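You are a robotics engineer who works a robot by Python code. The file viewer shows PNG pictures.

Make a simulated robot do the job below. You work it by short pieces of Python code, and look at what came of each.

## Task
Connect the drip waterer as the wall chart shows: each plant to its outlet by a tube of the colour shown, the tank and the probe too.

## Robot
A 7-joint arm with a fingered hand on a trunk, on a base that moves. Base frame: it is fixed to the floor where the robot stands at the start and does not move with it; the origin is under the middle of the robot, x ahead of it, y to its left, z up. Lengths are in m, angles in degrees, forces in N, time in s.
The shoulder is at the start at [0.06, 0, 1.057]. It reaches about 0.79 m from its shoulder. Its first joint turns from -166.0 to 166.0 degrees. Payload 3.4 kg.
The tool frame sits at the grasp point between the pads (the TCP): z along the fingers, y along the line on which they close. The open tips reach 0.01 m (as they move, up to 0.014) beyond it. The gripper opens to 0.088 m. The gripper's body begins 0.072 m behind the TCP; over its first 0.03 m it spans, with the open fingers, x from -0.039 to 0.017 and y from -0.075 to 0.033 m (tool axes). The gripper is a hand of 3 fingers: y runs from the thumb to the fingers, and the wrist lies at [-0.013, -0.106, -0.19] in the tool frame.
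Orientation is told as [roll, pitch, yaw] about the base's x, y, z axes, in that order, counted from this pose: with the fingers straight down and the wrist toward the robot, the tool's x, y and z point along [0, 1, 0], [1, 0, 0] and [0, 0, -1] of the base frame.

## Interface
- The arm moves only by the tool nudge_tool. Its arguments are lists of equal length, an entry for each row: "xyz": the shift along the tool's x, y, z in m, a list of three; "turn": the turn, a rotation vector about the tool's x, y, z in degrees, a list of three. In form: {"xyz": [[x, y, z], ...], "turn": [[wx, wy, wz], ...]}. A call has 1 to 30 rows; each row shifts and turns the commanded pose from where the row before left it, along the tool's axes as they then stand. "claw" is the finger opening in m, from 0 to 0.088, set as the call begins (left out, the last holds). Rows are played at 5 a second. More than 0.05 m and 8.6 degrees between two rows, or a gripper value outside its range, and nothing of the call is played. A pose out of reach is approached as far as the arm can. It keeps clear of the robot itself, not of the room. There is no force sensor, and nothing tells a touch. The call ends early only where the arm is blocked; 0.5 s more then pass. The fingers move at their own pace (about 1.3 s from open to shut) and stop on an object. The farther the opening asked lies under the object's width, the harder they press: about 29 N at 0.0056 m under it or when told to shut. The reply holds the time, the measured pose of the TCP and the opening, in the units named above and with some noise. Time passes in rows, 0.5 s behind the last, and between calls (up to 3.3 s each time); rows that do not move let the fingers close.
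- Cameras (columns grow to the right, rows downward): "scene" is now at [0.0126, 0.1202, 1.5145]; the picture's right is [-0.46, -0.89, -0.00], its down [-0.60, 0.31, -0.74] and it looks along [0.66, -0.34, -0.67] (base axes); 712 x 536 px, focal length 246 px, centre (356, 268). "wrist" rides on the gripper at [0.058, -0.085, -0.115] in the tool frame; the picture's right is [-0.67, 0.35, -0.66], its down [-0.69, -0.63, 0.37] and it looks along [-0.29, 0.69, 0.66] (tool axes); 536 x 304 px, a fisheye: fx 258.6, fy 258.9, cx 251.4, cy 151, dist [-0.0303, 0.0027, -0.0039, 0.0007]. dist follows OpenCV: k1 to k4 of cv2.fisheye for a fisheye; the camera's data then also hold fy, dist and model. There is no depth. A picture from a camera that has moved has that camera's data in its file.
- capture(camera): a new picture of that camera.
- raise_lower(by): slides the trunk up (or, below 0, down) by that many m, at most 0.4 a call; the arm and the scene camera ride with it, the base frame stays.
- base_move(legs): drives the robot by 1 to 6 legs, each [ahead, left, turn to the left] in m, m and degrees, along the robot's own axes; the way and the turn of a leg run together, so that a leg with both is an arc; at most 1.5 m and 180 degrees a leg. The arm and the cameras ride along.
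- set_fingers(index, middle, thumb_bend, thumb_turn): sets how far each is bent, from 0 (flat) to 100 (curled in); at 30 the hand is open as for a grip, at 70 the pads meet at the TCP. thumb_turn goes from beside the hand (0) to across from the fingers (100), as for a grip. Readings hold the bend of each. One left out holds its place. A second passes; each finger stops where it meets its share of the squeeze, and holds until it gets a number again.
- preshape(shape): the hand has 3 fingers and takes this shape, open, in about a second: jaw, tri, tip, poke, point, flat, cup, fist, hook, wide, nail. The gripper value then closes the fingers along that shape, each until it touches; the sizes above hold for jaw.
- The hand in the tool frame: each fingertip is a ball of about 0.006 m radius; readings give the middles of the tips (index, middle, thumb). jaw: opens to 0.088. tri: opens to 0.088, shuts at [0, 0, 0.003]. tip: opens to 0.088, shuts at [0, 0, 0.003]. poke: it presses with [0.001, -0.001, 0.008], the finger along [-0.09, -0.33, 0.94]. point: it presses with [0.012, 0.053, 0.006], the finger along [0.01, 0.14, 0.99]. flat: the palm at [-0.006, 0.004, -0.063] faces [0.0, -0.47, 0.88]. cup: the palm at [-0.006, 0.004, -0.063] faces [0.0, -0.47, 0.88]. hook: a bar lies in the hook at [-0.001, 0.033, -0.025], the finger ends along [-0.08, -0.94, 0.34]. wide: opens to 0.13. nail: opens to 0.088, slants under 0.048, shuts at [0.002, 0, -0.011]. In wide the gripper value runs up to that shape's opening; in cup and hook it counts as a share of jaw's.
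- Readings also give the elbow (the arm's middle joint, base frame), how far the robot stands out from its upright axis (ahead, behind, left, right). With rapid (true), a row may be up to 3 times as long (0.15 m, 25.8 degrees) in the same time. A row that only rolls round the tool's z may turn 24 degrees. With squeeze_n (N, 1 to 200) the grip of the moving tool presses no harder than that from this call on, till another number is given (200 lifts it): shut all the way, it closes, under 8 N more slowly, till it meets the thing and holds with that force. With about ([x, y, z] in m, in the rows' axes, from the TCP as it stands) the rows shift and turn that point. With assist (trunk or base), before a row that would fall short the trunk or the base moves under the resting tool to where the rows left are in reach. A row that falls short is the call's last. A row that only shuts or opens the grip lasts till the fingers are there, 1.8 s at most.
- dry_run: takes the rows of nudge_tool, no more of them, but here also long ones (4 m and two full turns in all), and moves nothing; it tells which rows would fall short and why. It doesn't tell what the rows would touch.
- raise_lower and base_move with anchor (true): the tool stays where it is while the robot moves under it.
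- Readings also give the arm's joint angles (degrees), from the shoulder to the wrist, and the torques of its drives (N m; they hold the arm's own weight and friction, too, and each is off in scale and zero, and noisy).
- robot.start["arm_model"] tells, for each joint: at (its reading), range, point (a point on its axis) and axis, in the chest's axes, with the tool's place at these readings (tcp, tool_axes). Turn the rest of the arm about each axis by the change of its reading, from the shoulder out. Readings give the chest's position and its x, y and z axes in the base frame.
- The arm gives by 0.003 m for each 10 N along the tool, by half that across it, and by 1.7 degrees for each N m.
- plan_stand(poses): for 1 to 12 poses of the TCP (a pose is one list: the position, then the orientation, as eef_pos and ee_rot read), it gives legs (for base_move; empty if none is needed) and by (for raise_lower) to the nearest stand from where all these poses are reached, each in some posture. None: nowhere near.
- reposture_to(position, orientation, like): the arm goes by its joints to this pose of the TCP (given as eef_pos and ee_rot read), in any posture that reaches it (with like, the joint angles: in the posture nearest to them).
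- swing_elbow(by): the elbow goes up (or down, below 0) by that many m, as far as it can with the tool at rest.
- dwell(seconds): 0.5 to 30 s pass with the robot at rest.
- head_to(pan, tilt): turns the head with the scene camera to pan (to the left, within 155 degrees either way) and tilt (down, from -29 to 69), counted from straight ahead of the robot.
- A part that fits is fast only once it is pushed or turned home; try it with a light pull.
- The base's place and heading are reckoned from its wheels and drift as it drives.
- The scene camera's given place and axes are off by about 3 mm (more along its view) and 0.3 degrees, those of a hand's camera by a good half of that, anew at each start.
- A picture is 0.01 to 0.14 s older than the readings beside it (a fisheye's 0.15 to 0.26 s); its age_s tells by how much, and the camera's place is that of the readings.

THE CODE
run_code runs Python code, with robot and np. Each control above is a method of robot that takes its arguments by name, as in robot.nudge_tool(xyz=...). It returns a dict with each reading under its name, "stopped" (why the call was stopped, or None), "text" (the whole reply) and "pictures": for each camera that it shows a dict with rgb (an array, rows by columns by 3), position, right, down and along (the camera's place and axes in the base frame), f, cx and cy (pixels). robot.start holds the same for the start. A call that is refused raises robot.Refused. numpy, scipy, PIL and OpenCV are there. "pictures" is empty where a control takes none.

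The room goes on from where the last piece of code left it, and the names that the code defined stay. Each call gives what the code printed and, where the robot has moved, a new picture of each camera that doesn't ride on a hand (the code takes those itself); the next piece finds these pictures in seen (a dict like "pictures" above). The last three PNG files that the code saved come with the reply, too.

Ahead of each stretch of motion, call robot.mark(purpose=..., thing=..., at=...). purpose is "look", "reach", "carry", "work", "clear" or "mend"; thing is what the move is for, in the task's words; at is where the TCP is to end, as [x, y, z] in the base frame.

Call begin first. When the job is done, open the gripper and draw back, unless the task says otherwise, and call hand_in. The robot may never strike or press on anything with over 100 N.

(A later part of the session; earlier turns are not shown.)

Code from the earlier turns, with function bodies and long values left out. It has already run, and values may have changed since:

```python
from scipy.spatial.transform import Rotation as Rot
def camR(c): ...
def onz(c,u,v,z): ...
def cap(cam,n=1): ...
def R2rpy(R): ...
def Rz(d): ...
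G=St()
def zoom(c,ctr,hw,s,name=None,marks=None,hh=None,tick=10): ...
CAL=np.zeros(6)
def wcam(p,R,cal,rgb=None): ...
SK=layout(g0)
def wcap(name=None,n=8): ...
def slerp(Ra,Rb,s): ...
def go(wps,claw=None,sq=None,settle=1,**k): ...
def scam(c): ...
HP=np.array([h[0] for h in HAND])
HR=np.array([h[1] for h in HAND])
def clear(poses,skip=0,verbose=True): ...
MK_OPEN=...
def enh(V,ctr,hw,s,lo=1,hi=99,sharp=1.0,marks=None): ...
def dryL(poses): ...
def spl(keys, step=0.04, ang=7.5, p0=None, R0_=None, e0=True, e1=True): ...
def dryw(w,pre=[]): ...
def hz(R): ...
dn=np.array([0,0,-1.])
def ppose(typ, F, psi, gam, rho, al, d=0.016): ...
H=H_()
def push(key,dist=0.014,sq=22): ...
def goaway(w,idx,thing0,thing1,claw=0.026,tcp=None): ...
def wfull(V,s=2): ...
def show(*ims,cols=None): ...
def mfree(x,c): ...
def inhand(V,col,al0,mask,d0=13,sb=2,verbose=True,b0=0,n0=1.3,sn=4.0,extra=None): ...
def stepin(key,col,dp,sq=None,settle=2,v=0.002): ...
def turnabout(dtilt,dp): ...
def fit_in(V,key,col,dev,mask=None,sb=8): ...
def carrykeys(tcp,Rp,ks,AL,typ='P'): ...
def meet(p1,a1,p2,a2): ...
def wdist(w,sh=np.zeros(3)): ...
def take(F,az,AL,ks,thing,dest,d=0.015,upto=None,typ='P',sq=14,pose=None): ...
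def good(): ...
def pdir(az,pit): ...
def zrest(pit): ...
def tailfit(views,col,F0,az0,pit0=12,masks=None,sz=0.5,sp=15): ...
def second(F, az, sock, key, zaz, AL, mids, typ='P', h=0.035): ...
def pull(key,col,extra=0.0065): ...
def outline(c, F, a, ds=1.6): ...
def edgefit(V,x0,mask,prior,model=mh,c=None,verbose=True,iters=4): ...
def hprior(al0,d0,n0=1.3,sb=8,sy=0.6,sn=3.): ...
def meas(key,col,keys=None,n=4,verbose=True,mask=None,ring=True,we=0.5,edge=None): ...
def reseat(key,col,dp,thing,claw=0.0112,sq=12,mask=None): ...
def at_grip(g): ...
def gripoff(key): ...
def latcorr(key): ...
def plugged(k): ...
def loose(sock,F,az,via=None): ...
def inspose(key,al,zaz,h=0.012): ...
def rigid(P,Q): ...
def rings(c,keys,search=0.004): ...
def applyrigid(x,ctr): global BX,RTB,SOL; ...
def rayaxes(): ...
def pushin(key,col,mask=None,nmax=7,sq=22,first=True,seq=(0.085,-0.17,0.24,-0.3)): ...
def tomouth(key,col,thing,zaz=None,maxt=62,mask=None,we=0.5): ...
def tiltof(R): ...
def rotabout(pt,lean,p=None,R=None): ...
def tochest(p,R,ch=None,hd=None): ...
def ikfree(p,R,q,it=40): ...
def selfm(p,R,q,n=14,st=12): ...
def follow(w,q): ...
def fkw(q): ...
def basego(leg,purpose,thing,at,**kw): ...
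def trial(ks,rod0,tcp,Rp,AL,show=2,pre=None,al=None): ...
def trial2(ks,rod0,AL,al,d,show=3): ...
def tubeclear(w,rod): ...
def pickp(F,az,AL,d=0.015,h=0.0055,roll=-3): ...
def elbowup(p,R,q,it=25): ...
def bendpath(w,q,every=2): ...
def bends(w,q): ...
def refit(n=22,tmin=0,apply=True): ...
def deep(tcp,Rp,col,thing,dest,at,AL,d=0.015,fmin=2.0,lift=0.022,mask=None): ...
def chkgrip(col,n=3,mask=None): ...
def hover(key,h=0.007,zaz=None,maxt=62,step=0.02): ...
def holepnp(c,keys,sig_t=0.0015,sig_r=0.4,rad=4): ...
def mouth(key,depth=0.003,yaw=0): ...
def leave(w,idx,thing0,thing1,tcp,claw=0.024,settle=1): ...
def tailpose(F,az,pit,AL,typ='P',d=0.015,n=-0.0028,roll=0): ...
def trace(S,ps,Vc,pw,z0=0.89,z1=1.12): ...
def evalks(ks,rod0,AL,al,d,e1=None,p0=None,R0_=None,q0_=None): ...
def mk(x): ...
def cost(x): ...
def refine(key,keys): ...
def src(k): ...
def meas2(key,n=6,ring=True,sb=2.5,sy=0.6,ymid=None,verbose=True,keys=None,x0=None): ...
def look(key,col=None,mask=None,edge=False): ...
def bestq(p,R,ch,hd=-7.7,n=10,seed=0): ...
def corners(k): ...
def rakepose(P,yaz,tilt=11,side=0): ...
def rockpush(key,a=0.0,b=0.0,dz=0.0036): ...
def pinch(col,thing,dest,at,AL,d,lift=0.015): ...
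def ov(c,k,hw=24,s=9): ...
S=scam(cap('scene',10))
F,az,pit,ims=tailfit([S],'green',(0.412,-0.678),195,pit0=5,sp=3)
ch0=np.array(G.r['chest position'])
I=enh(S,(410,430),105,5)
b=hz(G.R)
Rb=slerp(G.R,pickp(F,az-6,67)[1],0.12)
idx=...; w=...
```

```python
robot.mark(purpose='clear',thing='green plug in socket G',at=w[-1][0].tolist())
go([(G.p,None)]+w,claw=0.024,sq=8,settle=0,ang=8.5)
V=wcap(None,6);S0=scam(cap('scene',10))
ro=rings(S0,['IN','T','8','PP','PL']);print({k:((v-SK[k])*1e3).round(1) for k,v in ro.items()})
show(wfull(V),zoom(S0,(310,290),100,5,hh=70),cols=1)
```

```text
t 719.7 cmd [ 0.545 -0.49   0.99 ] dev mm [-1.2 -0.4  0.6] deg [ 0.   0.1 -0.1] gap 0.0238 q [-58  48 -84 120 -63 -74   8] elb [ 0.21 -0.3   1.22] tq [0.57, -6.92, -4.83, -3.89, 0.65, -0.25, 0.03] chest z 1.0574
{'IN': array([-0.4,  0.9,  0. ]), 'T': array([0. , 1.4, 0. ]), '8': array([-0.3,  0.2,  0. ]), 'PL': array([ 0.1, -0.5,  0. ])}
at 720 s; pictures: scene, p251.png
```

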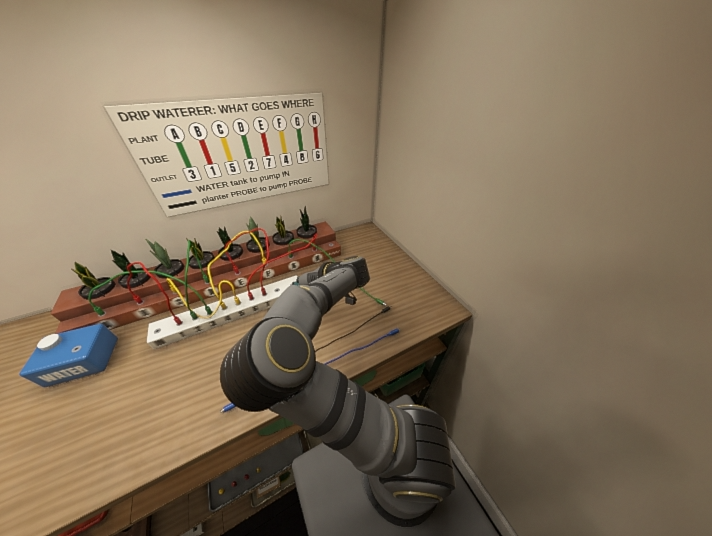

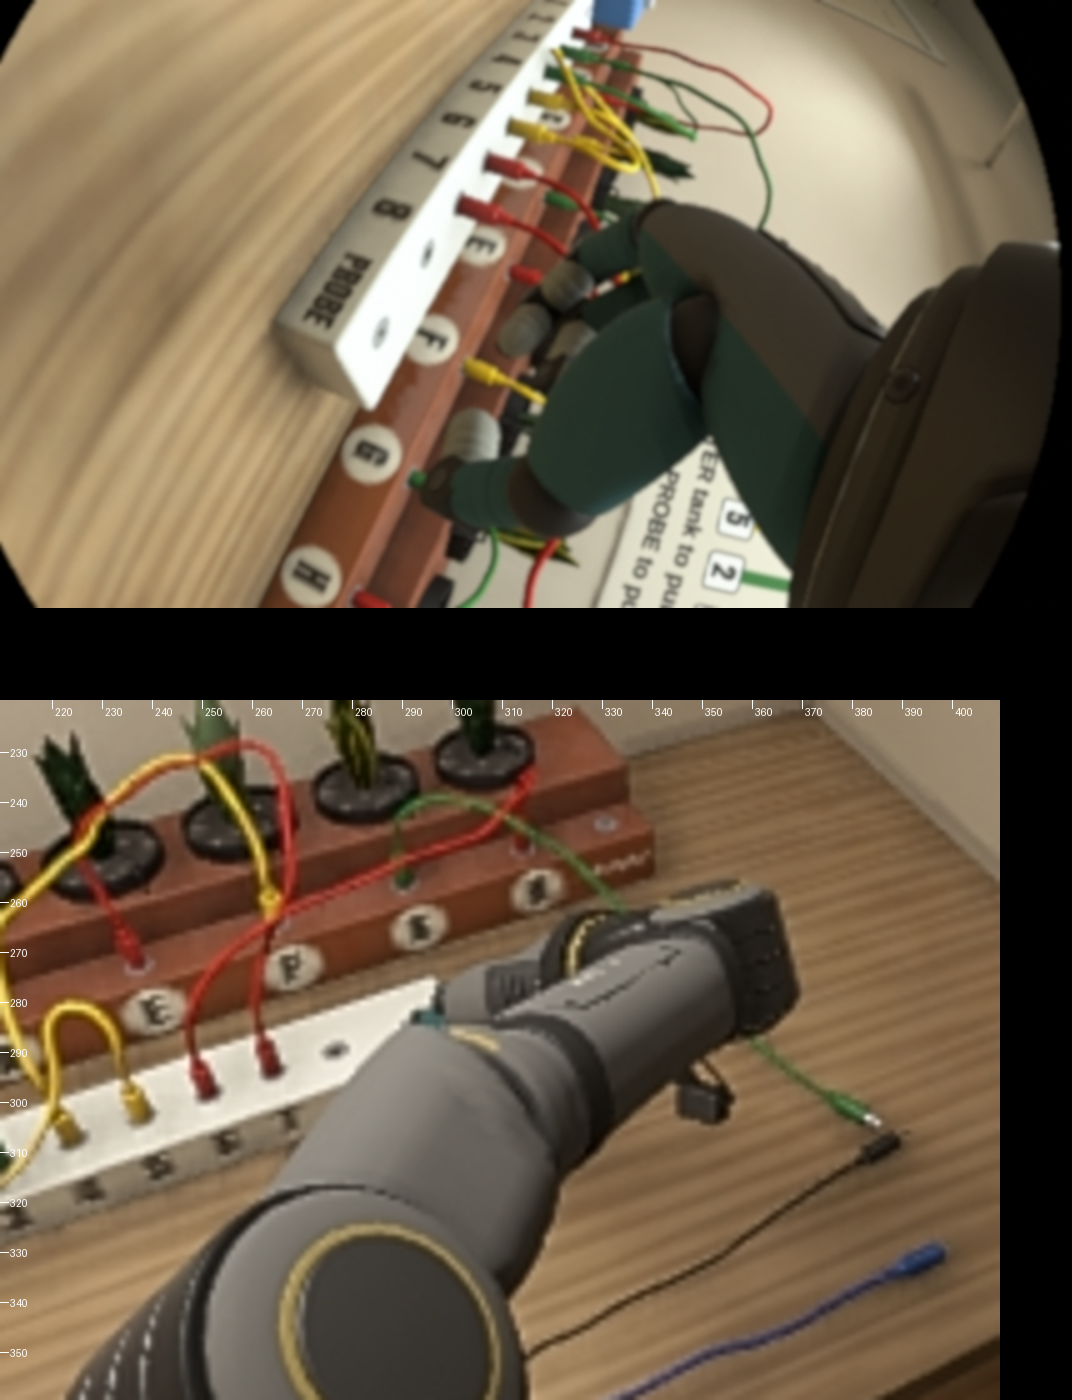

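```python
t_,R_=pickp(F,az-5,66)
r=basego([0,-0.07,0],'reach',"plant G's green tube, free plug",t_.tolist())
S=scam(cap('scene',10))
rn=rings(S,['IN','T','8','PP','PL'],search=0.006);ks_=[k for k in rn if k in ro];print({k:((rn[k]-ro[k])*1e3).round(1) for k in ks_})
x,ctr,res=rigid([ro[k] for k in ks_],[rn[k] for k in ks_]);print(x,res.round(1))
```

```text
None [-0.0038 -0.4231 -7.7   ] [-0.0099 -0.4914 -7.9   ] 720.8
dev before [-1.2 -0.4  0.6] after [-7.   1.5  0.2] [-0.07  0.11  0.18] [-57.5, 48.2, -84.2, 120.4, -62.9, -73.8, 7.9] [-0.012, -0.4867, 1.055]
{'IN': array([0.1, 0.5, 0. ]), 'T': array([0.1, 0.7, 0. ]), '8': array([0. , 0.4, 0. ]), 'PL': array([0.1, 0.6, 0. ])}
[0.0623 0.5788 0.0028] [[-0.   0. ]
 [-0.  -0.1]
 [ 0.   0.1]
 [-0.  -0.1]]
at 721 s; pictures: scene
```

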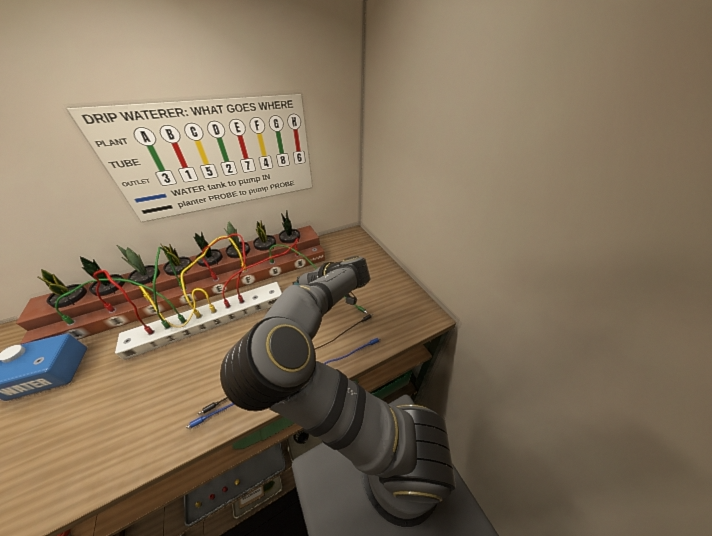

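```python
T_=applyrigid(x,ctr);F=T_(F)
rs=[robot.capture(camera='wrist') for i in range(10)]
print([k for k in rs[0].keys()][:30])
if 'eef_pos' in rs[0]:
    P=np.array([q['eef_pos'] for q in rs]);print(P.mean(0),P.std(0),G.p)
    print(np.array([q['robot x, y, heading'] for q in rs]).mean(0),np.array([q['chest position'] for q in rs]).mean(0))
print(V['r']['eef_pos'],V['r']['chest position'],V['r']['chest axes'],G.r['chest axes'])
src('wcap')
```

```text
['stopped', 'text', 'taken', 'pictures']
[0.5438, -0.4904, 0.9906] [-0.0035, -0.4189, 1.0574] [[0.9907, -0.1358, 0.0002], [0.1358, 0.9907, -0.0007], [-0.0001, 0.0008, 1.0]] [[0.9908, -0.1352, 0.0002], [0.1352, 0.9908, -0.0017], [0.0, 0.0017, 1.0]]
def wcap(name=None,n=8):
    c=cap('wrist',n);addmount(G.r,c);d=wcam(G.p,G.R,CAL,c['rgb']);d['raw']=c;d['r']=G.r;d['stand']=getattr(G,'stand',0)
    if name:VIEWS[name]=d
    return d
at 721 s; pictures: none, as the robot has not moved
```

```python
c1=cap('wrist',10);c0=V['raw']
print(c1['position']-c0['position'],S['position']-S0['position'])
dR=camR(c1)@camR(c0).T;print(Rot.from_matrix(dR).as_rotvec(degrees=True),Rot.from_matrix(camR(S)@camR(S0).T).as_rotvec(degrees=True))
print(G.p-V['tp'],np.array(G.r['eef_pos'])-np.array(V['r']['eef_pos']))
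V1=wcam(G.p,G.R,CAL,c1['rgb'])
```

```text
[-0.0094 -0.0686 -0.0016] [-0.0093 -0.0683 -0.0001]
[-0.0651  0.0483 -0.0289] [-0.053   0.0079  0.039 ]
[-0.0063 -0.0702  0.    ] [-0.0121 -0.0683 -0.0004]
at 721 s; pictures: none, as the robot has not moved
```

```python
G.p=V['tp']+[-0.0094,-0.0685,0];G.R=V['tR'].copy()
F,az,pit,ims=tailfit([S],'green',F,az,pit0=5,sp=3);print(F,az,pit)
AL=66
tcp,Rp=pickp(F,az-4,AL,d=0.016,h=0.003,roll=-3)
w,idx=spl([(np.array([0.48,-0.62,0.995]),slerp(G.R,Rp,0.55)),(tcp+[0,0,0.042],Rp,1.1)])
print(len(w),wdist(w).round(2));clear(w);Qw=follow(w+[(tcp,Rp)],G.r['joint angles']);print(Qw.round(0)[::2]);d=dryw(w+[(tcp,Rp)]);print(d['text'][:700])
print(bestq(tcp,Rp,np.array(G.r['chest position'])))
```

```text
fit [ 412.28 -674.61  888.08  200.31    4.78] rms 0.62
[ 0.4123 -0.6746  0.8881] 200.30952905174195 4.781208498356198
13 [0.36 0.38 0.4  0.42 0.45 0.47 0.48 0.5  0.51 0.52 0.53 0.54 0.55]
clearance mm (row, ball): {}
[[ -56.   48.  -85.  118.  -68.  -76.   11.]
 [ -46.   49.  -85.  106.  -85.  -85.   22.]
 [ -36.   52.  -82.   93.  -96.  -96.   29.]
 [ -27.   56.  -79.   80. -103. -107.   33.]
 [ -18.   62.  -75.   68. -108. -115.   34.]
 [ -12.   69.  -72.   58. -113. -121.   34.]
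 [  -7.   76.  -71.   50. -116. -125.   34.]]
14 rows (every 1): every row is in reach

every row is in reach
fingertips at the last pose, as now bent (base frame): [[0.419, -0.654, 0.883], [0.445, -0.667, 0.907], [0.43, -0.688, 0.887]]
(np.float64(10.449825223575445), array([  28.2489,   64.6121,   20.702 ,   50.7854,   -3.7458,  104.5502, -117.5437]), array([ 0.2574, -0.6316,  1.1378]))
at 721 s; pictures: scene
```

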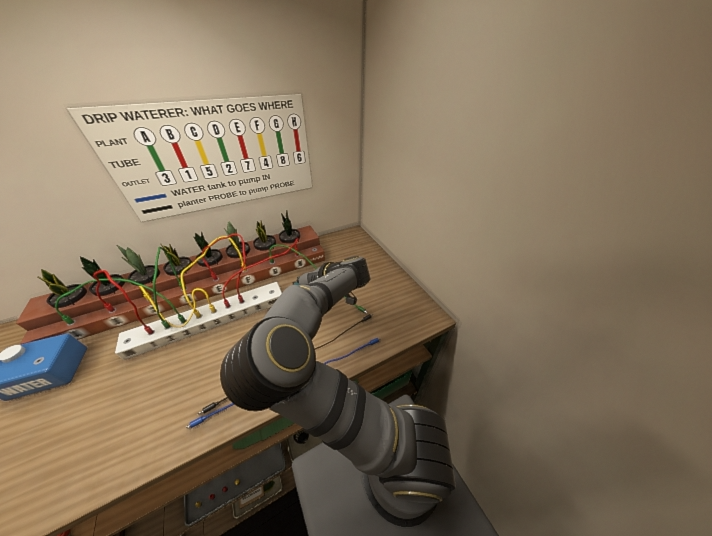

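```python
ph=tcp+[0,0,0.075]
b_=bestq(ph,Rp,np.array(G.r['chest position']));print(b_)
q0=np.array(G.r['joint angles']);q1=b_[1]
ps=[]
for s in np.linspace(0,1,11):
    p,R,pts=fkw(q0+(q1-q0)*s);ps.append((p,R));P=p+HP@R.T;print('%.1f'%s,p.round(3),'elbow',pts[3].round(2),'wrist',pts[5].round(2),'low %.3f'%(P[:,2]-HR).min(),'z',R[:,2].round(2))
clear(ps)
print(R2rpy(Rp))
```

```text
(np.float64(1.6956316890219796), array([  28.121 ,   58.1858,   21.3563,   48.0812,   -1.796 ,  113.3044, -115.7583]), array([ 0.2491, -0.6244,  1.1653]))
0.0 [ 0.114 -0.743  1.187] elbow [-0.06 -0.45  1.29] wrist [ 0.01 -0.74  1.38] low 1.188 z [-0.  0. -1.]
0.1 [ 0.11  -0.681  1.234] elbow [-0.05 -0.43  1.29] wrist [ 0.02 -0.71  1.43] low 1.237 z [-0.04 -0.04 -1.  ]
0.2 [ 0.104 -0.616  1.275] elbow [-0.03 -0.42  1.3 ] wrist [ 0.04 -0.67  1.47] low 1.277 z [-0.07 -0.08 -0.99]
0.3 [ 0.092 -0.555  1.309] elbow [-0.01 -0.41  1.3 ] wrist [ 0.06 -0.63  1.51] low 1.312 z [-0.09 -0.1  -0.99]
0.4 [ 0.074 -0.502  1.342] elbow [ 0.01 -0.41  1.3 ] wrist [ 0.09 -0.59  1.54] low 1.345 z [-0.12 -0.08 -0.99]
0.5 [ 0.051 -0.464  1.377] elbow [ 0.03 -0.41  1.3 ] wrist [ 0.13 -0.56  1.56] low 1.377 z [-0.19 -0.03 -0.98]
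0.6 [ 0.028 -0.442  1.418] elbow [ 0.05 -0.41  1.3 ] wrist [ 0.16 -0.53  1.57] low 1.412 z [-0.32  0.04 -0.95]
0.7 [ 0.011 -0.44   1.468] elbow [ 0.07 -0.41  1.3 ] wrist [ 0.19 -0.5   1.58] low 1.454 z [-0.51  0.1  -0.86]
0.8 [ 0.006 -0.453  1.527] elbow [ 0.09 -0.42  1.3 ] wrist [ 0.22 -0.48  1.58] low 1.503 z [-0.71  0.11 -0.69]
0.9 [ 0.019 -0.477  1.591] elbow [ 0.1  -0.42  1.3 ] wrist [ 0.24 -0.46  1.58] low 1.529 z [-0.9   0.05 -0.44]
1.0 [ 0.052 -0.504  1.654] elbow [ 0.12 -0.43  1.3 ] wrist [ 0.25 -0.44  1.58] low 1.536 z [-0.99 -0.05 -0.13]
clearance mm (row, ball): {}
[ 24.       3.     106.3095]
at 721 s; pictures: none, as the robot has not moved
```

```python
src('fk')
q0=np.array(robot.start['arm_model']['at'],float)
qa=np.array(G.r['joint angles']);print(fkw(qa)[0],G.p)
Rh=slerp(G.R,Rp,0.85);ph=tcp+[0.01,0.01,0.075]
b_=bestq(ph,Rh,np.array(G.r['chest position']));print(b_)
qb=b_[1];ps=[]
for s in np.linspace(0,1,11):
    p,R,pts=fkw(qa+(qb-qa)*s);ps.append((p,R));P=p+HP@R.T;print('%.1f'%s,p.round(3),'elbow',pts[3].round(2),'wrist',pts[5].round(2),'low %.3f'%(P[:,2]-HR).min(),'z',R[:,2].round(2))
clear(ps)
```

```text
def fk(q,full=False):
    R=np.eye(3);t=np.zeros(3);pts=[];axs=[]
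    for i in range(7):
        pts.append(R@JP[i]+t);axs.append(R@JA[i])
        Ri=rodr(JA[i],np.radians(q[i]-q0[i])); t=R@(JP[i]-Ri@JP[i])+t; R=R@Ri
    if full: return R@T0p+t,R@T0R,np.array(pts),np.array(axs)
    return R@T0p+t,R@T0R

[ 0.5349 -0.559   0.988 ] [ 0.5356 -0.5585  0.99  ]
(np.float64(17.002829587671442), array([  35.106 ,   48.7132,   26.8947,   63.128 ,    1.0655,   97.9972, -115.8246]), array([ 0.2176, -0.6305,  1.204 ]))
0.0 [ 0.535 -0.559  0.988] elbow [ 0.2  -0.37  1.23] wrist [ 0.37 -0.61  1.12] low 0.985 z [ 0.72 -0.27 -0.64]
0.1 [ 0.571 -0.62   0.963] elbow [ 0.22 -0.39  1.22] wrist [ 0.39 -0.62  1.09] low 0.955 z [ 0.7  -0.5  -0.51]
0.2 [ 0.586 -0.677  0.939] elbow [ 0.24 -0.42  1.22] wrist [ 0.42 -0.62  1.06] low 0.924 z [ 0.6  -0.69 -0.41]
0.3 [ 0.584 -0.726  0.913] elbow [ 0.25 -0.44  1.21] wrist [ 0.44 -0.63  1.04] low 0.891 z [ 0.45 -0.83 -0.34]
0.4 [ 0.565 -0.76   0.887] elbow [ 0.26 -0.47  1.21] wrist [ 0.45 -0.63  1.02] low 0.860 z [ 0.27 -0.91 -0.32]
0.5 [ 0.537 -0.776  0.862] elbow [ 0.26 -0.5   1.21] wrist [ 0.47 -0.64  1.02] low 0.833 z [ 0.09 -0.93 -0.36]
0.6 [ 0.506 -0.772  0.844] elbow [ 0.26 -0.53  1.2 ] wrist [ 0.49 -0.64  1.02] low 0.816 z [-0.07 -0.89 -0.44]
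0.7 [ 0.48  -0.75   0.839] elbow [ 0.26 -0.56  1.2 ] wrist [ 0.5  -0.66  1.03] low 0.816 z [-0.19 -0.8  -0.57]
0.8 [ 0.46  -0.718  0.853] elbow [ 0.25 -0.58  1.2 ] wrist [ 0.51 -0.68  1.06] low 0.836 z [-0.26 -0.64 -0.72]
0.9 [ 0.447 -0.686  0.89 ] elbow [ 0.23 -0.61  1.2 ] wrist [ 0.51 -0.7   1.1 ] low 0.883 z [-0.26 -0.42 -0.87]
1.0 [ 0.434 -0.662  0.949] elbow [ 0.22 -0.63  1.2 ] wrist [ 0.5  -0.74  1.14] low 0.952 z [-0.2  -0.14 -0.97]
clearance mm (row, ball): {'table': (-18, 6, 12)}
at 721 s; pictures: none, as the robot has not moved
```

```python
rodG2=loose('G',F,az,via=[np.array([0.5,-0.645,0.89]),np.array([0.62,-0.60,0.94]),np.array([0.72,-0.54,1.0])])
ks8=[((0.41,-0.64,0.93),196,12,0),((0.42,-0.52,0.965),190,26,0),((0.51,-0.43,0.995),190,54,0),((0.605,-0.41,0.985),197,82,0),(SK['8']+[0,0,0.034],200,90,0)]
for daz,AL_ in ((-4,66),(0,64),(-8,68)):
    t_,R_=pickp(F,az+daz,AL_,d=0.016,h=0.003,roll=-3)
    w,idx=spl([(np.array([0.48,-0.62,0.99]),slerp(G.R,R_,0.55)),(t_+[0,0,0.04],R_,1.1)])
    w2,M,wd,Q,rod2=evalks(ks8,rodG2,61,61,0.015,e1=(SK['G'],dn),p0=t_,R0_=R_,q0_=follow(w,G.r['joint angles'])[-1])
    d=dryL(w+[(t_,R_),(t_+[0,0,0.015],R_)]+w2[1::2]+[w2[-1],(w2[-1][0]-[0,0,0.035],w2[-1][1])]);print(daz,AL_,d['text'][:400])
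print(M.round(0).T);print(Q.round(0)[::3])
```

```text
-4 66 every row is in reach
fingertips at the last pose, as now bent (base frame): [[0.62, -0.39, 0.935], [0.608, -0.416, 0.957], [0.631, -0.424, 0.936]]
0 64 every row is in reach
fingertips at the last pose, as now bent (base frame): [[0.62, -0.39, 0.935], [0.608, -0.416, 0.958], [0.631, -0.424, 0.936]]
-8 68 every row is in reach
fingertips at the last pose, as now bent (base frame): [[0.621, -0.39, 0.935], [0.608, -0.416, 0.957], [0.631, -0.424, 0.936]]
[[-1. -1. -1. -1. -0.  0.  0.  0.  0.  0.  0.  0. -0.  0.  0.]
 [-3. -2. -3. -4. -4. -3. -2. -1. -0.  0.  1.  1.  1.  0. -0.]
 [ 1.  2.  2.  2.  1. -0. -1. -1. -0. -0. -0. -0.  0. -0. -1.]]
[[ -10.   76.  -69.   57. -114. -121.   32.]
 [ -31.   62.  -73.   81. -112. -117.   31.]
 [ -50.   52.  -78.   94. -101. -105.   35.]
 [ -53.   50.  -76.   93.  -86.  -92.   27.]
 [ -45.   54.  -66.   86.  -70.  -87.    8.]]
at 721 s; pictures: scene
```

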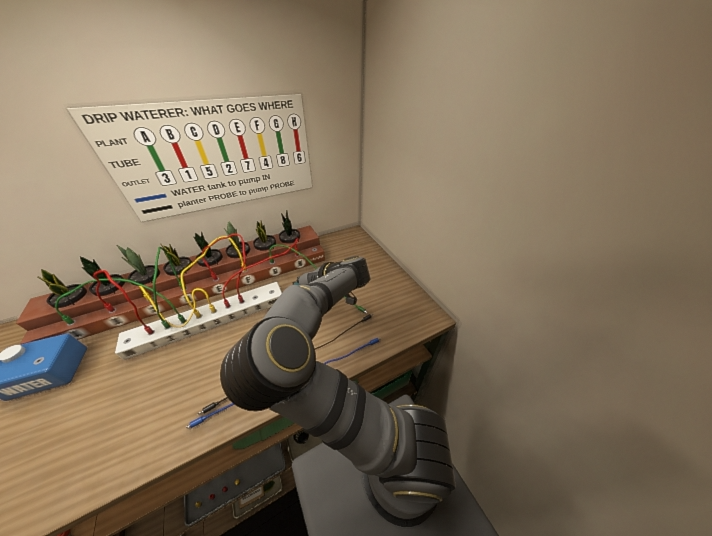

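```python
AL=66
tcp,Rp=pickp(F,az-3,AL,d=0.016,h=0.003,roll=-3)
w,idx=spl([(np.array([0.48,-0.62,0.985]),slerp(G.R,Rp,0.55)),(tcp+[0.004,0,0.036],Rp,1.1)])
robot.mark(purpose='reach',thing="plant G's green tube, free plug",at=tcp.tolist())
r=go(w,ang=8.5)
V=wcap()
F,az,pit,ims=tailfit([V],'green',F,az,pit0=4,masks=[MK_OPEN],sp=2);print(F,az,pit)
show(wfull(V),ims[0],cols=1)
```

```text
t 724.2 cmd [ 0.4284 -0.6704  0.9103] dev mm [-2.1 -2.4  0.8] deg [-0.1 -0.  -0.1] gap 0.0238 q [   2   66  -39   48 -141 -116   43] elb [ 0.29 -0.56  1.14] tq [-0.31, -13.05, -2.36, -4.0, 0.07, -0.34, 0.01] chest z 1.0565
fit [ 411.54 -674.76  888.14  193.45    3.7 ] rms 0.73
[ 0.4115 -0.6748  0.8881] 193.45055103843353 3.6953851202043304
at 724 s; pictures: scene, p252.png
```

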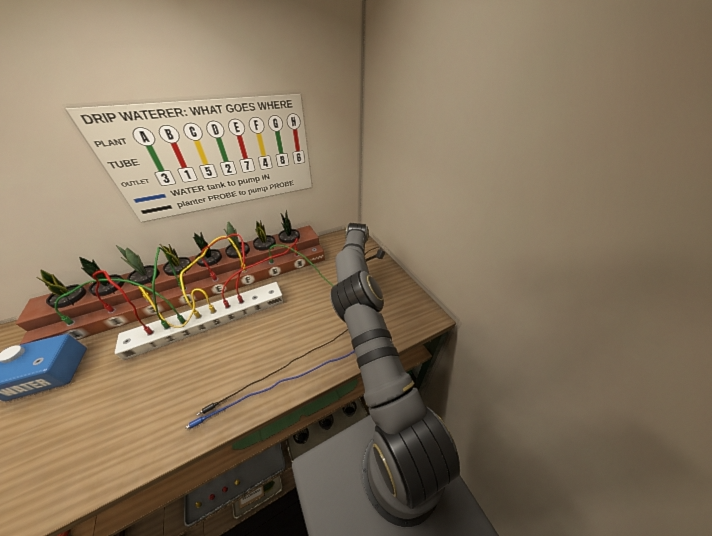

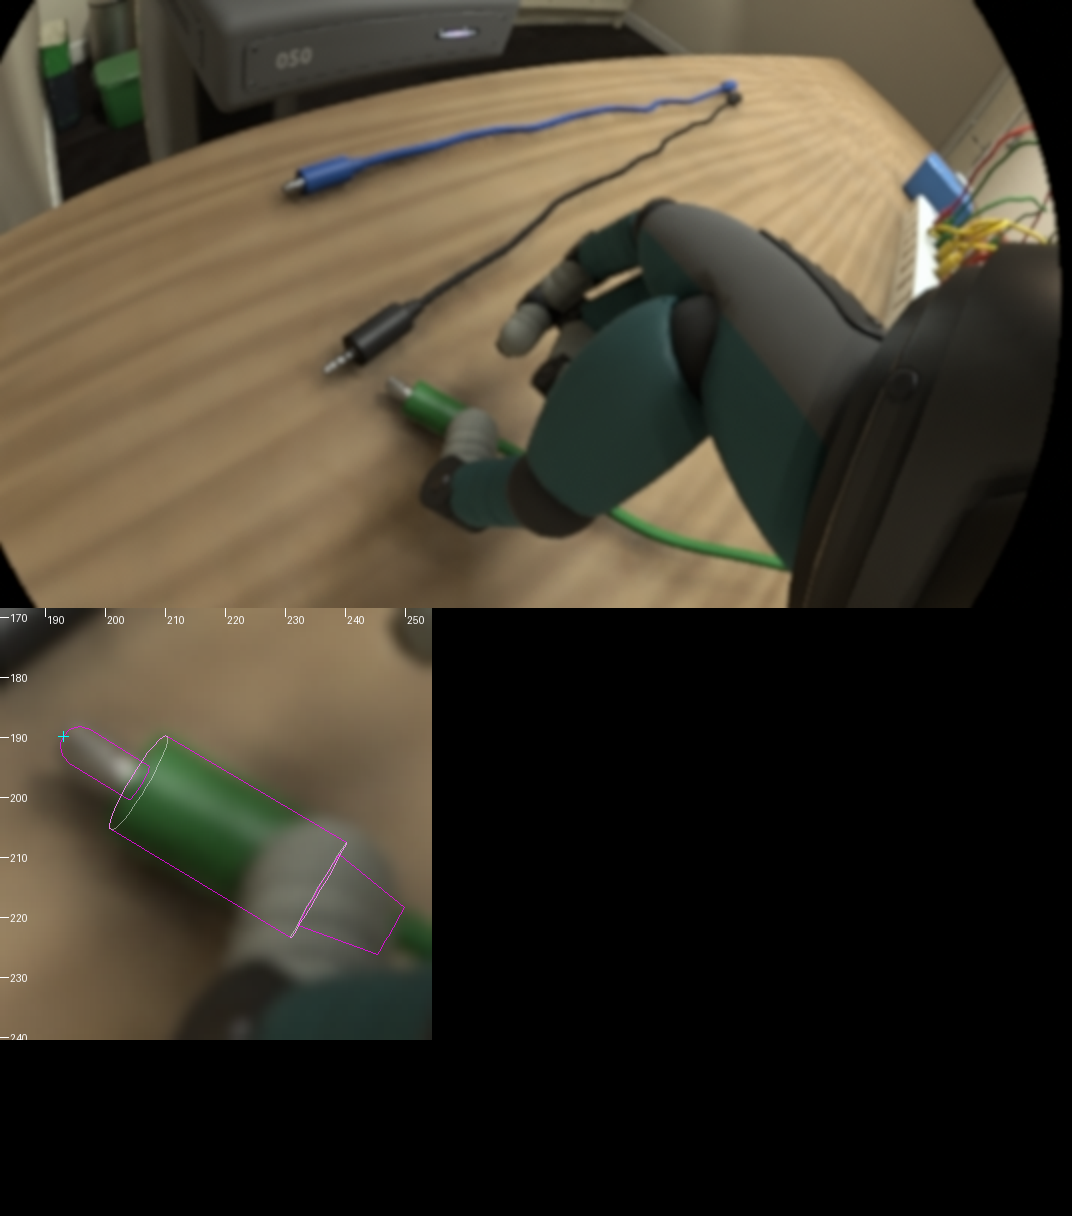

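```python
VK3=V
az=195;AL=64
tcp,Rp=pickp(F,az,AL,d=0.016,h=0.0028,roll=-3)
ims=deep(tcp,Rp,'green',"plant G's green tube, free plug",'outlet 8',SK['8']+[0,0,0.02],61,d=0.015,fmin=1.0,lift=0.015)
print(G.r['finger_gap'],G.r['fingertips'],H.al,H.d,H.n)
show(*ims)
```

```text
F [-0.6 -0.3  4.7] dev [-2.4 -1.2  1.9]
t 727.7 gap 0.0097 tips [[0.0033, 0.0087, -0.0118], [-0.0077, -0.0028, -0.0458], [0.0018, -0.0122, -0.0125]] bend [74.0, 97.0, 50.0, 100.0] dev [-0.8  0.3 -0.1] tq [0.59, -11.42, -2.5, -3.65, -0.32, -0.14, 0.03]
t 728.9 cmd [ 0.4234 -0.6711  0.8893] dev mm [-0.7 -1.  -0.6] deg [-0.1 -0.1 -0.1] gap 0.0091 q [   2   68  -39   49 -140 -114   45] elb [ 0.29 -0.56  1.13] tq [-0.42, -13.41, -2.64, -4.01, -0.12, -0.36, 0.01] chest z 1.0565
fit [  2.61  -1.72 -11.78  62.36  -0.49  17.46] rms 0.89
n -0.9 pin tip [26.9 -2.   1. ]
0.0091 [[0.0021, 0.0093, -0.0111], [-0.0085, -0.003, -0.0471], [0.0018, -0.0122, -0.0125]] 62.36487607417738 17.45826034130305 -0.882857326937732
at 729 s; pictures: scene, p253.png
```

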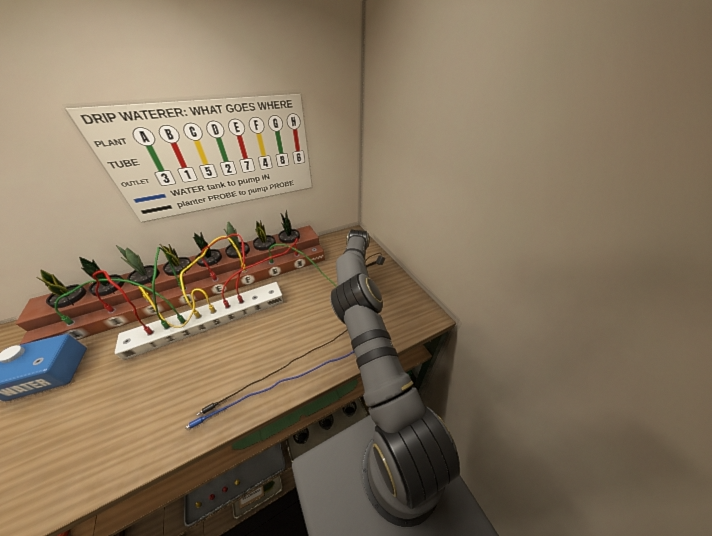

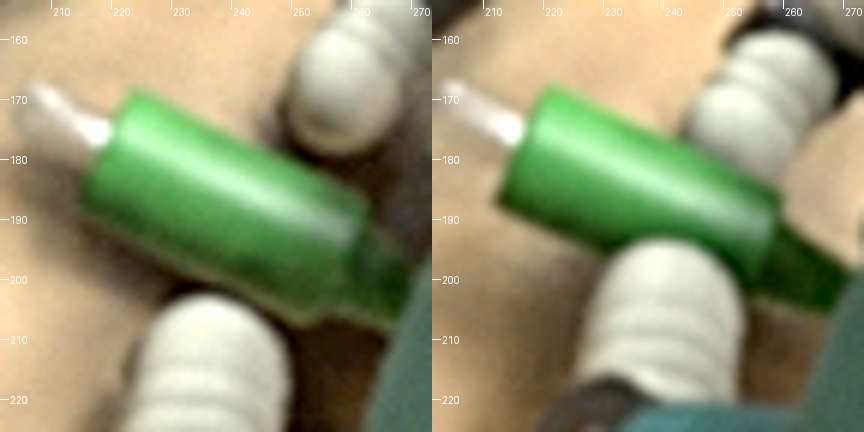

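```python
ks8=[((0.415,-0.64,0.93),194,12,0),((0.43,-0.52,0.962),190,27,0),((0.52,-0.43,0.985),190,55,0),((0.605,-0.412,0.975),197,82,0),(SK['8']+[0,0,0.032],200,90,0)]
w2,idx2=spl([ppose('P',k[0],*k[1:4],62,d=0.0175) for k in ks8]);dryw(w2);clear(w2)
r=go(w2,claw=0.0,sq=22,ang=8.5)
im=chkgrip('green');print(G.r['fingertips'])
H.devp=None;H.ims=[];H.x=np.array([2.4,-2.0,-11.3,H.al-2,0,H.d,0.15])
meas2('8',n=8,sb=1.2)
S=scam(cap('scene',4))
show(H.ims[-1],im,zoom(S,(260,270),60,5,hh=50),cols=3);show(wfull(H.V))
```

```text
15 rows (every 1): every row is in reach

clearance mm (row, ball): {'plug7': (15, 14, 2)}
t 732.6 cmd [ 0.6377 -0.4014  0.9677] dev mm [-1.1 -1.1  0.2] deg [-0.   0.  -0.2] gap 0.0071 q [-14  45 -20  82 -85 -68 -12] elb [ 0.26 -0.48  1.22] tq [0.45, -11.47, -0.69, -5.78, 0.85, -0.35, -0.01] chest z 1.0565
al 62.5 be 1.4 d 16.8 n 0.2 gap 0.0071
[[0.0029, 0.0076, -0.0103], [-0.0074, -0.003, -0.0505], [0.0024, -0.0106, -0.0119]]
pnp ['8', 'PP'] dev mm/deg [-0.27  0.86  0.49  0.31  0.01 -0.28] rms px 0.02
al 63.6 be 1.0 d 17.4 n 0.7 y -1.2 dev [-0.8  0.3  0.5] tip-socket [-2.6  1.2 22.6] pin [-0.03  0.01 -1.  ]
at 733 s; pictures: scene, p254.png, p255.png
```

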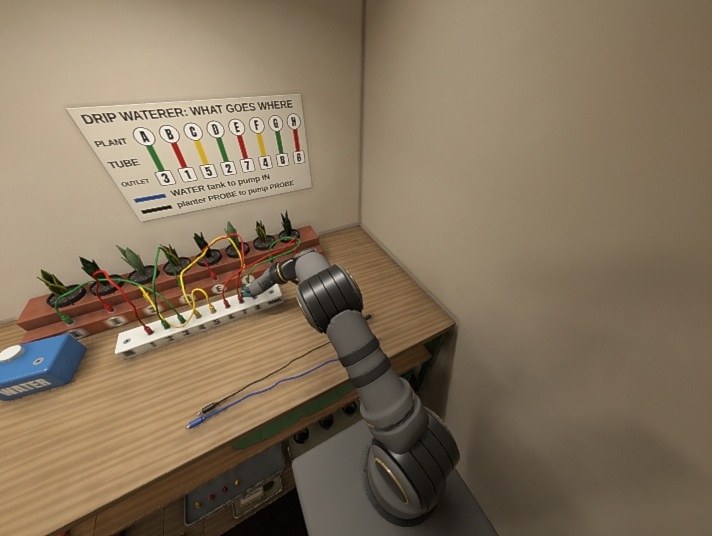

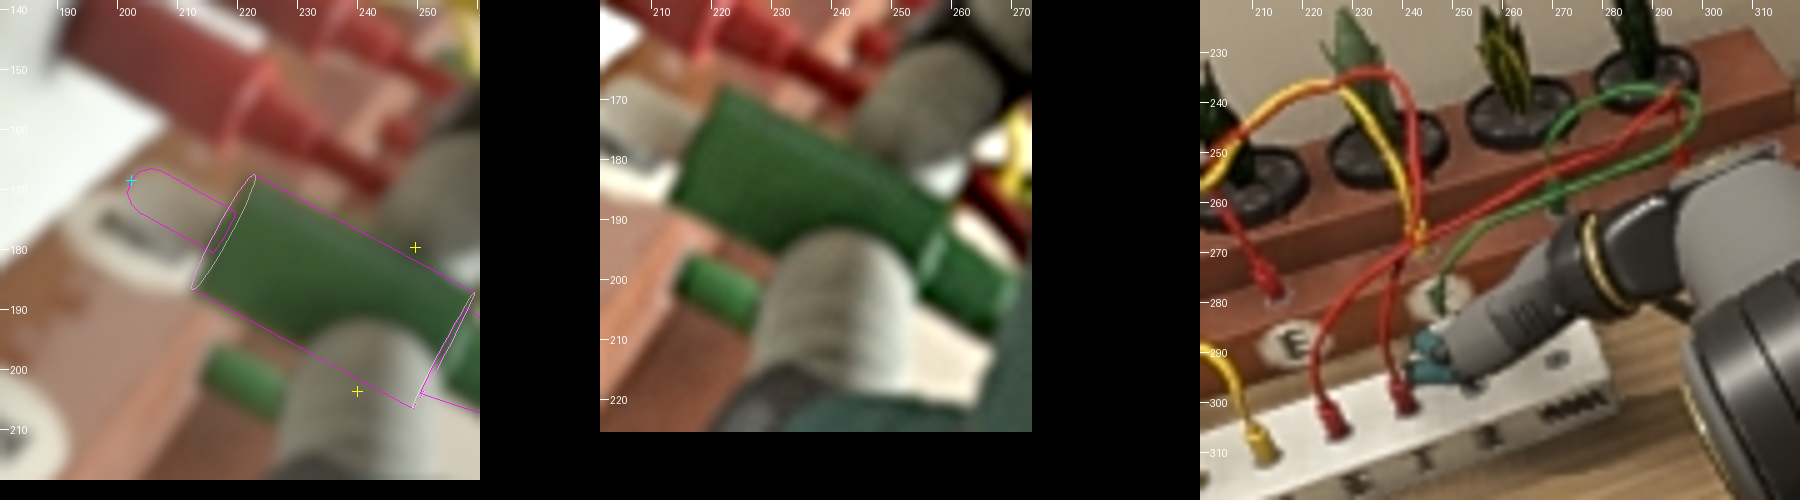

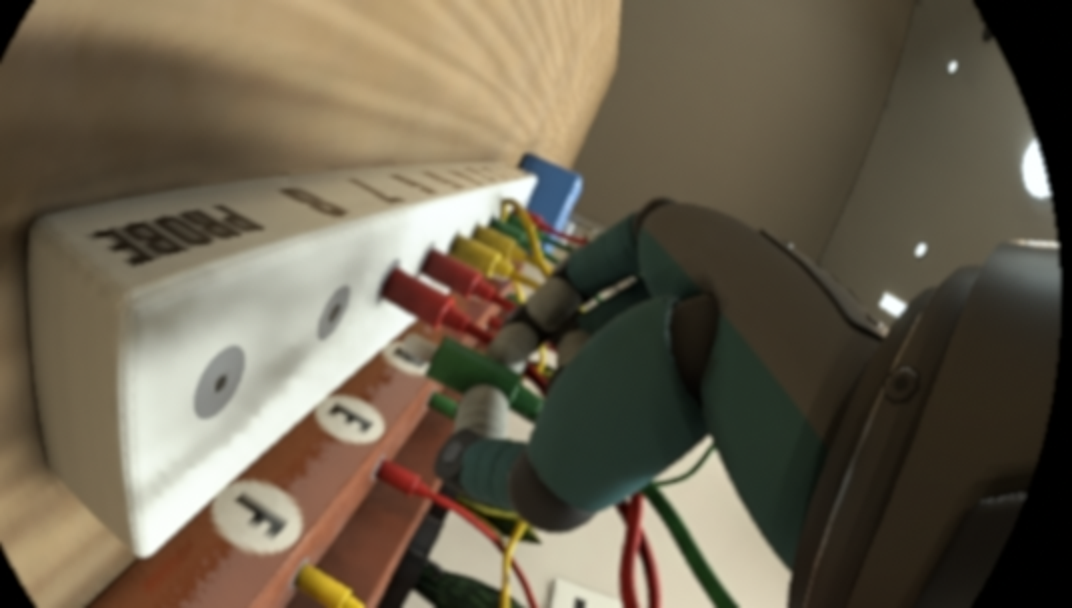

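```python
meas2('8',n=6,sb=0.7,ymid=-2.0)
hover('8',h=0.006,maxt=63)
meas2('8',n=8,sb=0.7,ymid=-2.0);print(G.r['finger_gap'])
show(H.ims[-1],enh(H.V,(210,172),32,8))
```

```text
pnp ['8', 'PP'] dev mm/deg [-0.03  0.05  0.01  0.33 -0.03 -0.23] rms px 0.02
al 64.2 be 0.5 d 17.4 n 0.4 y -1.4 dev [-0.8  0.4  0.5] tip-socket [-3.   0.6 22.6] pin [-0.04  0.   -1.  ]
clearance mm (row, ball): {'plug7': (5, 0, 2)}
t 733.7 cmd [ 0.6402 -0.4018  0.9512] dev mm [-0.7 -0.5 -0.5] deg [ 0.   0.1 -0.4] gap 0.0071 q [-14  48 -19  82 -84 -68 -15] elb [ 0.26 -0.48  1.21] tq [0.0, -12.08, -0.73, -5.11, 0.82, -0.26, -0.01] chest z 1.0565
pnp ['PP'] dev mm/deg [ 0.42 -0.12  0.69 -0.08 -0.    0.05] rms px 0.0
al 59.8 be 1.0 d 17.2 n -0.1 y -1.8 dev [-0.4  0.2  1.2] tip-socket [1.9 0.3 6.9] pin [ 0.05  0.03 -1.  ]
0.0071
at 734 s; pictures: scene, p256.png
```

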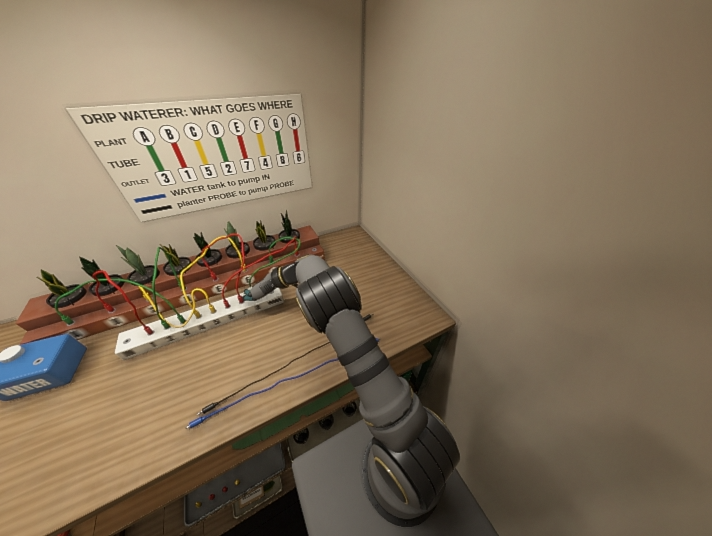

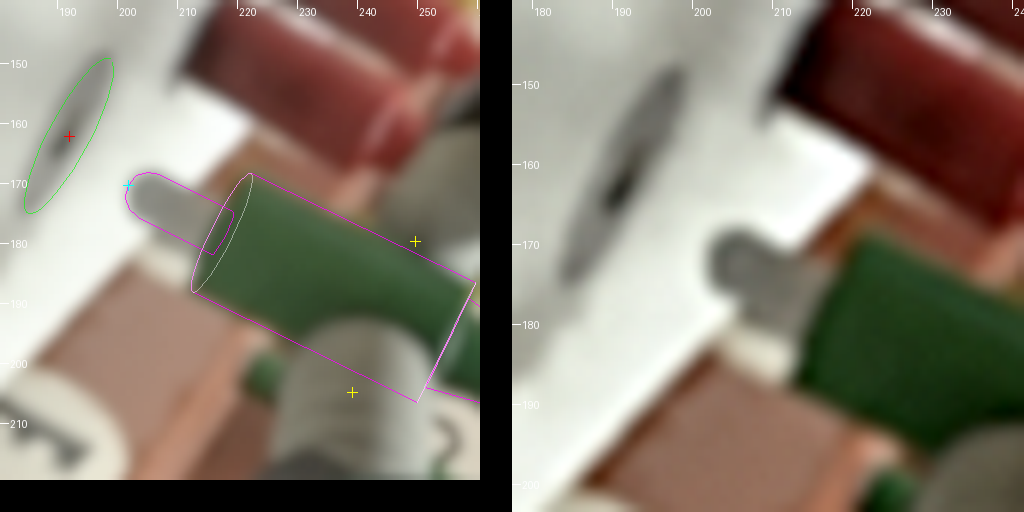

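```python
robot.mark(purpose='work',thing="green plug into outlet 8",at=(G.p-[0,0,0.017]).tolist())
H.e[0]=0.0012;H.e[1]=-0.0002;H.e[2]=0.0073
H.ims=[]
mouth('8',0.0045)
look('8')
show(*H.ims)
```

```text
t 735.3 cmd [ 0.639  -0.4016  0.9394] dev mm [-2.4 -0.2  0.4] deg [ 0.   0.1 -0.3] gap 0.0067 q [-13  49 -18  82 -83 -68 -17] elb [ 0.27 -0.49  1.2 ] tq [0.72, -10.21, -1.59, -4.13, 0.23, 0.07, 0.02] chest z 1.0565
F [1.1 1.5 2.6]
t 735.3 F [1.1 1.5 2.6] al 51 d 16.0 n -1.2 gap 0.0067 pin [0.19 0.09] grip [-1.1 -0.4 21.5] depth 3.4
at 735 s; pictures: scene, p257.png
```

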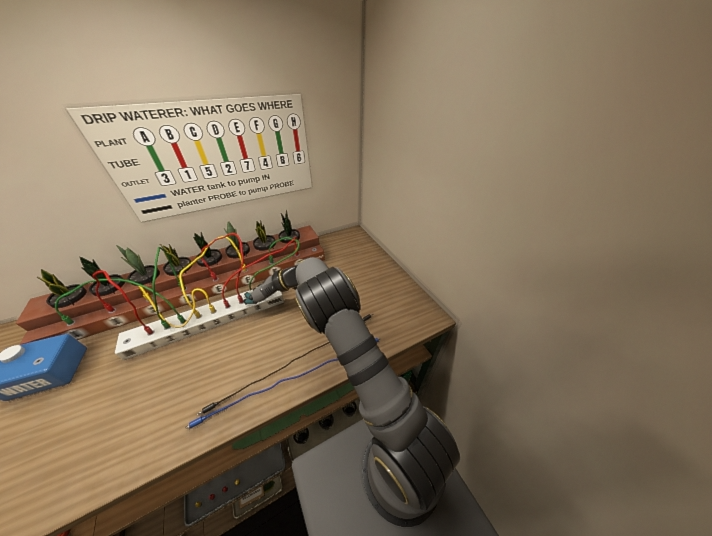

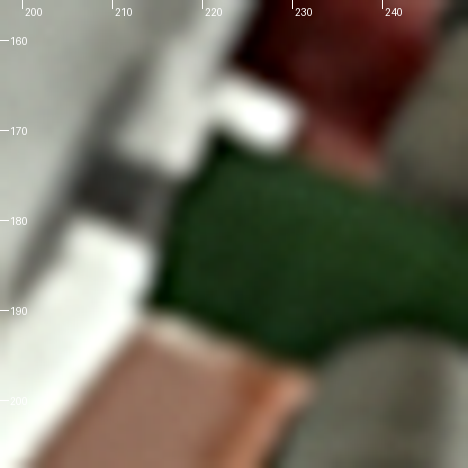

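```python
H.ims=[]
ry,lt=rayaxes();pm=np.array(G.r['eef_pos']);pt=np.r_[SK['8'][:2],SK['8'][2]-0.003]+(G.p-pm)
p1,R1=rotabout(pt,-ry*0.06+lt*0.07);p1=p1+[0.0016,0.0003,0];print(p1-G.p,tiltof(R1));clear([(p1-[0,0,0.008],R1)])
go([(p1,R1,0.002),(p1-[0,0,0.006],R1,0.002)],settle=1,quiet=True,ang=3.2);H.x[5]-=1.5;look('8')
show(*H.ims)
```

```text
[ 0.0035  0.0005 -0.0008] 57.89132703933895
clearance mm (row, ball): {'pump': (4, 0, 3), 'plug7': (3, 0, 2)}
t 736.8 F [ 5.1  3.3 10.7] al 57 d 14.5 n 0.0 gap 0.0068 pin [-0.    0.07] grip [ 2.8 -0.9 19.3] depth 4.5
at 737 s; pictures: scene, p258.png
```

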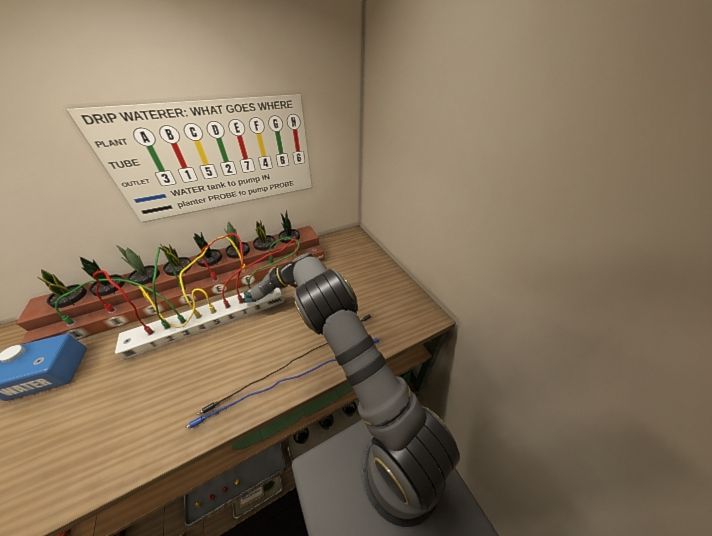

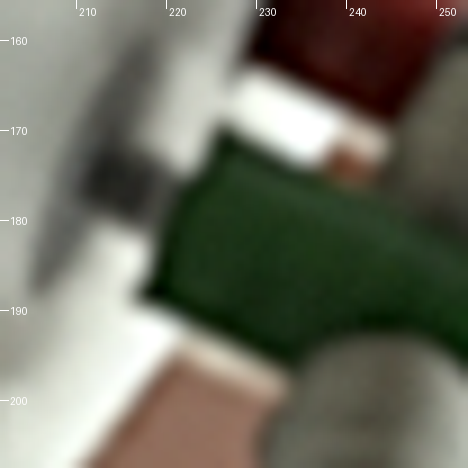

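```python
H.ims=[];rockpush('8',0.08,-0.03,0.0035)
show(*H.ims[-3:])
```

```text
t 738.2 F [4.1 3.6 7.7] al 60 d 14.3 n -0.7 gap 0.0071 pin [0.02 0.06] grip [ 1.1 -1.6 13.9] depth 9.2
at 738 s; pictures: scene, p259.png
```

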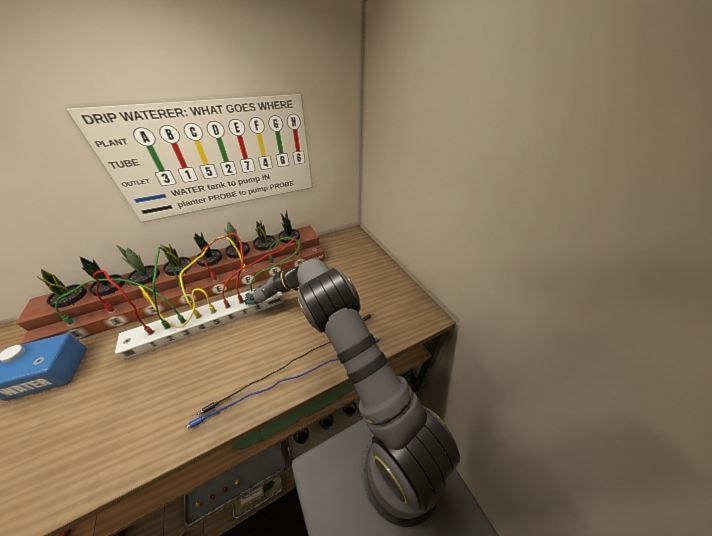

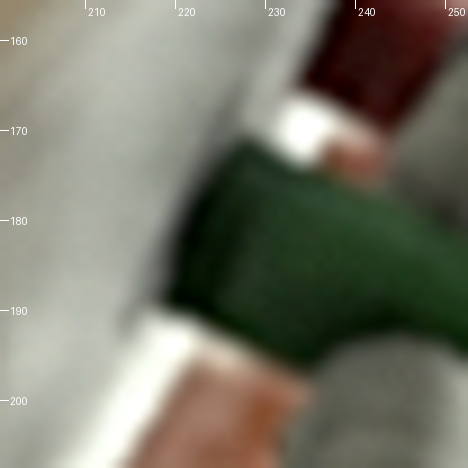

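```python
H.ims=[]
go([(G.p-[0,0,0.0036],None,0.002)],settle=1,quiet=True);look('8')
pull('8','green',extra=0.0055)
print(G.r['finger_gap'],(np.array(G.r['eef_pos'])-G.p)*1e3)
show(*H.ims[-3:])
```

```text
t 738.9 F [ 5.5  3.2 11.9] al 61 d 14.5 n 0.4 gap 0.0072 pin [0.01 0.05] grip [ 0.3 -2.  13.7] depth 11.2
pull F [-1.6  0.7 -4. ]
0.0069 [-1.2167 -2.3263 -1.1576]
at 740 s; pictures: scene, p260.png
```

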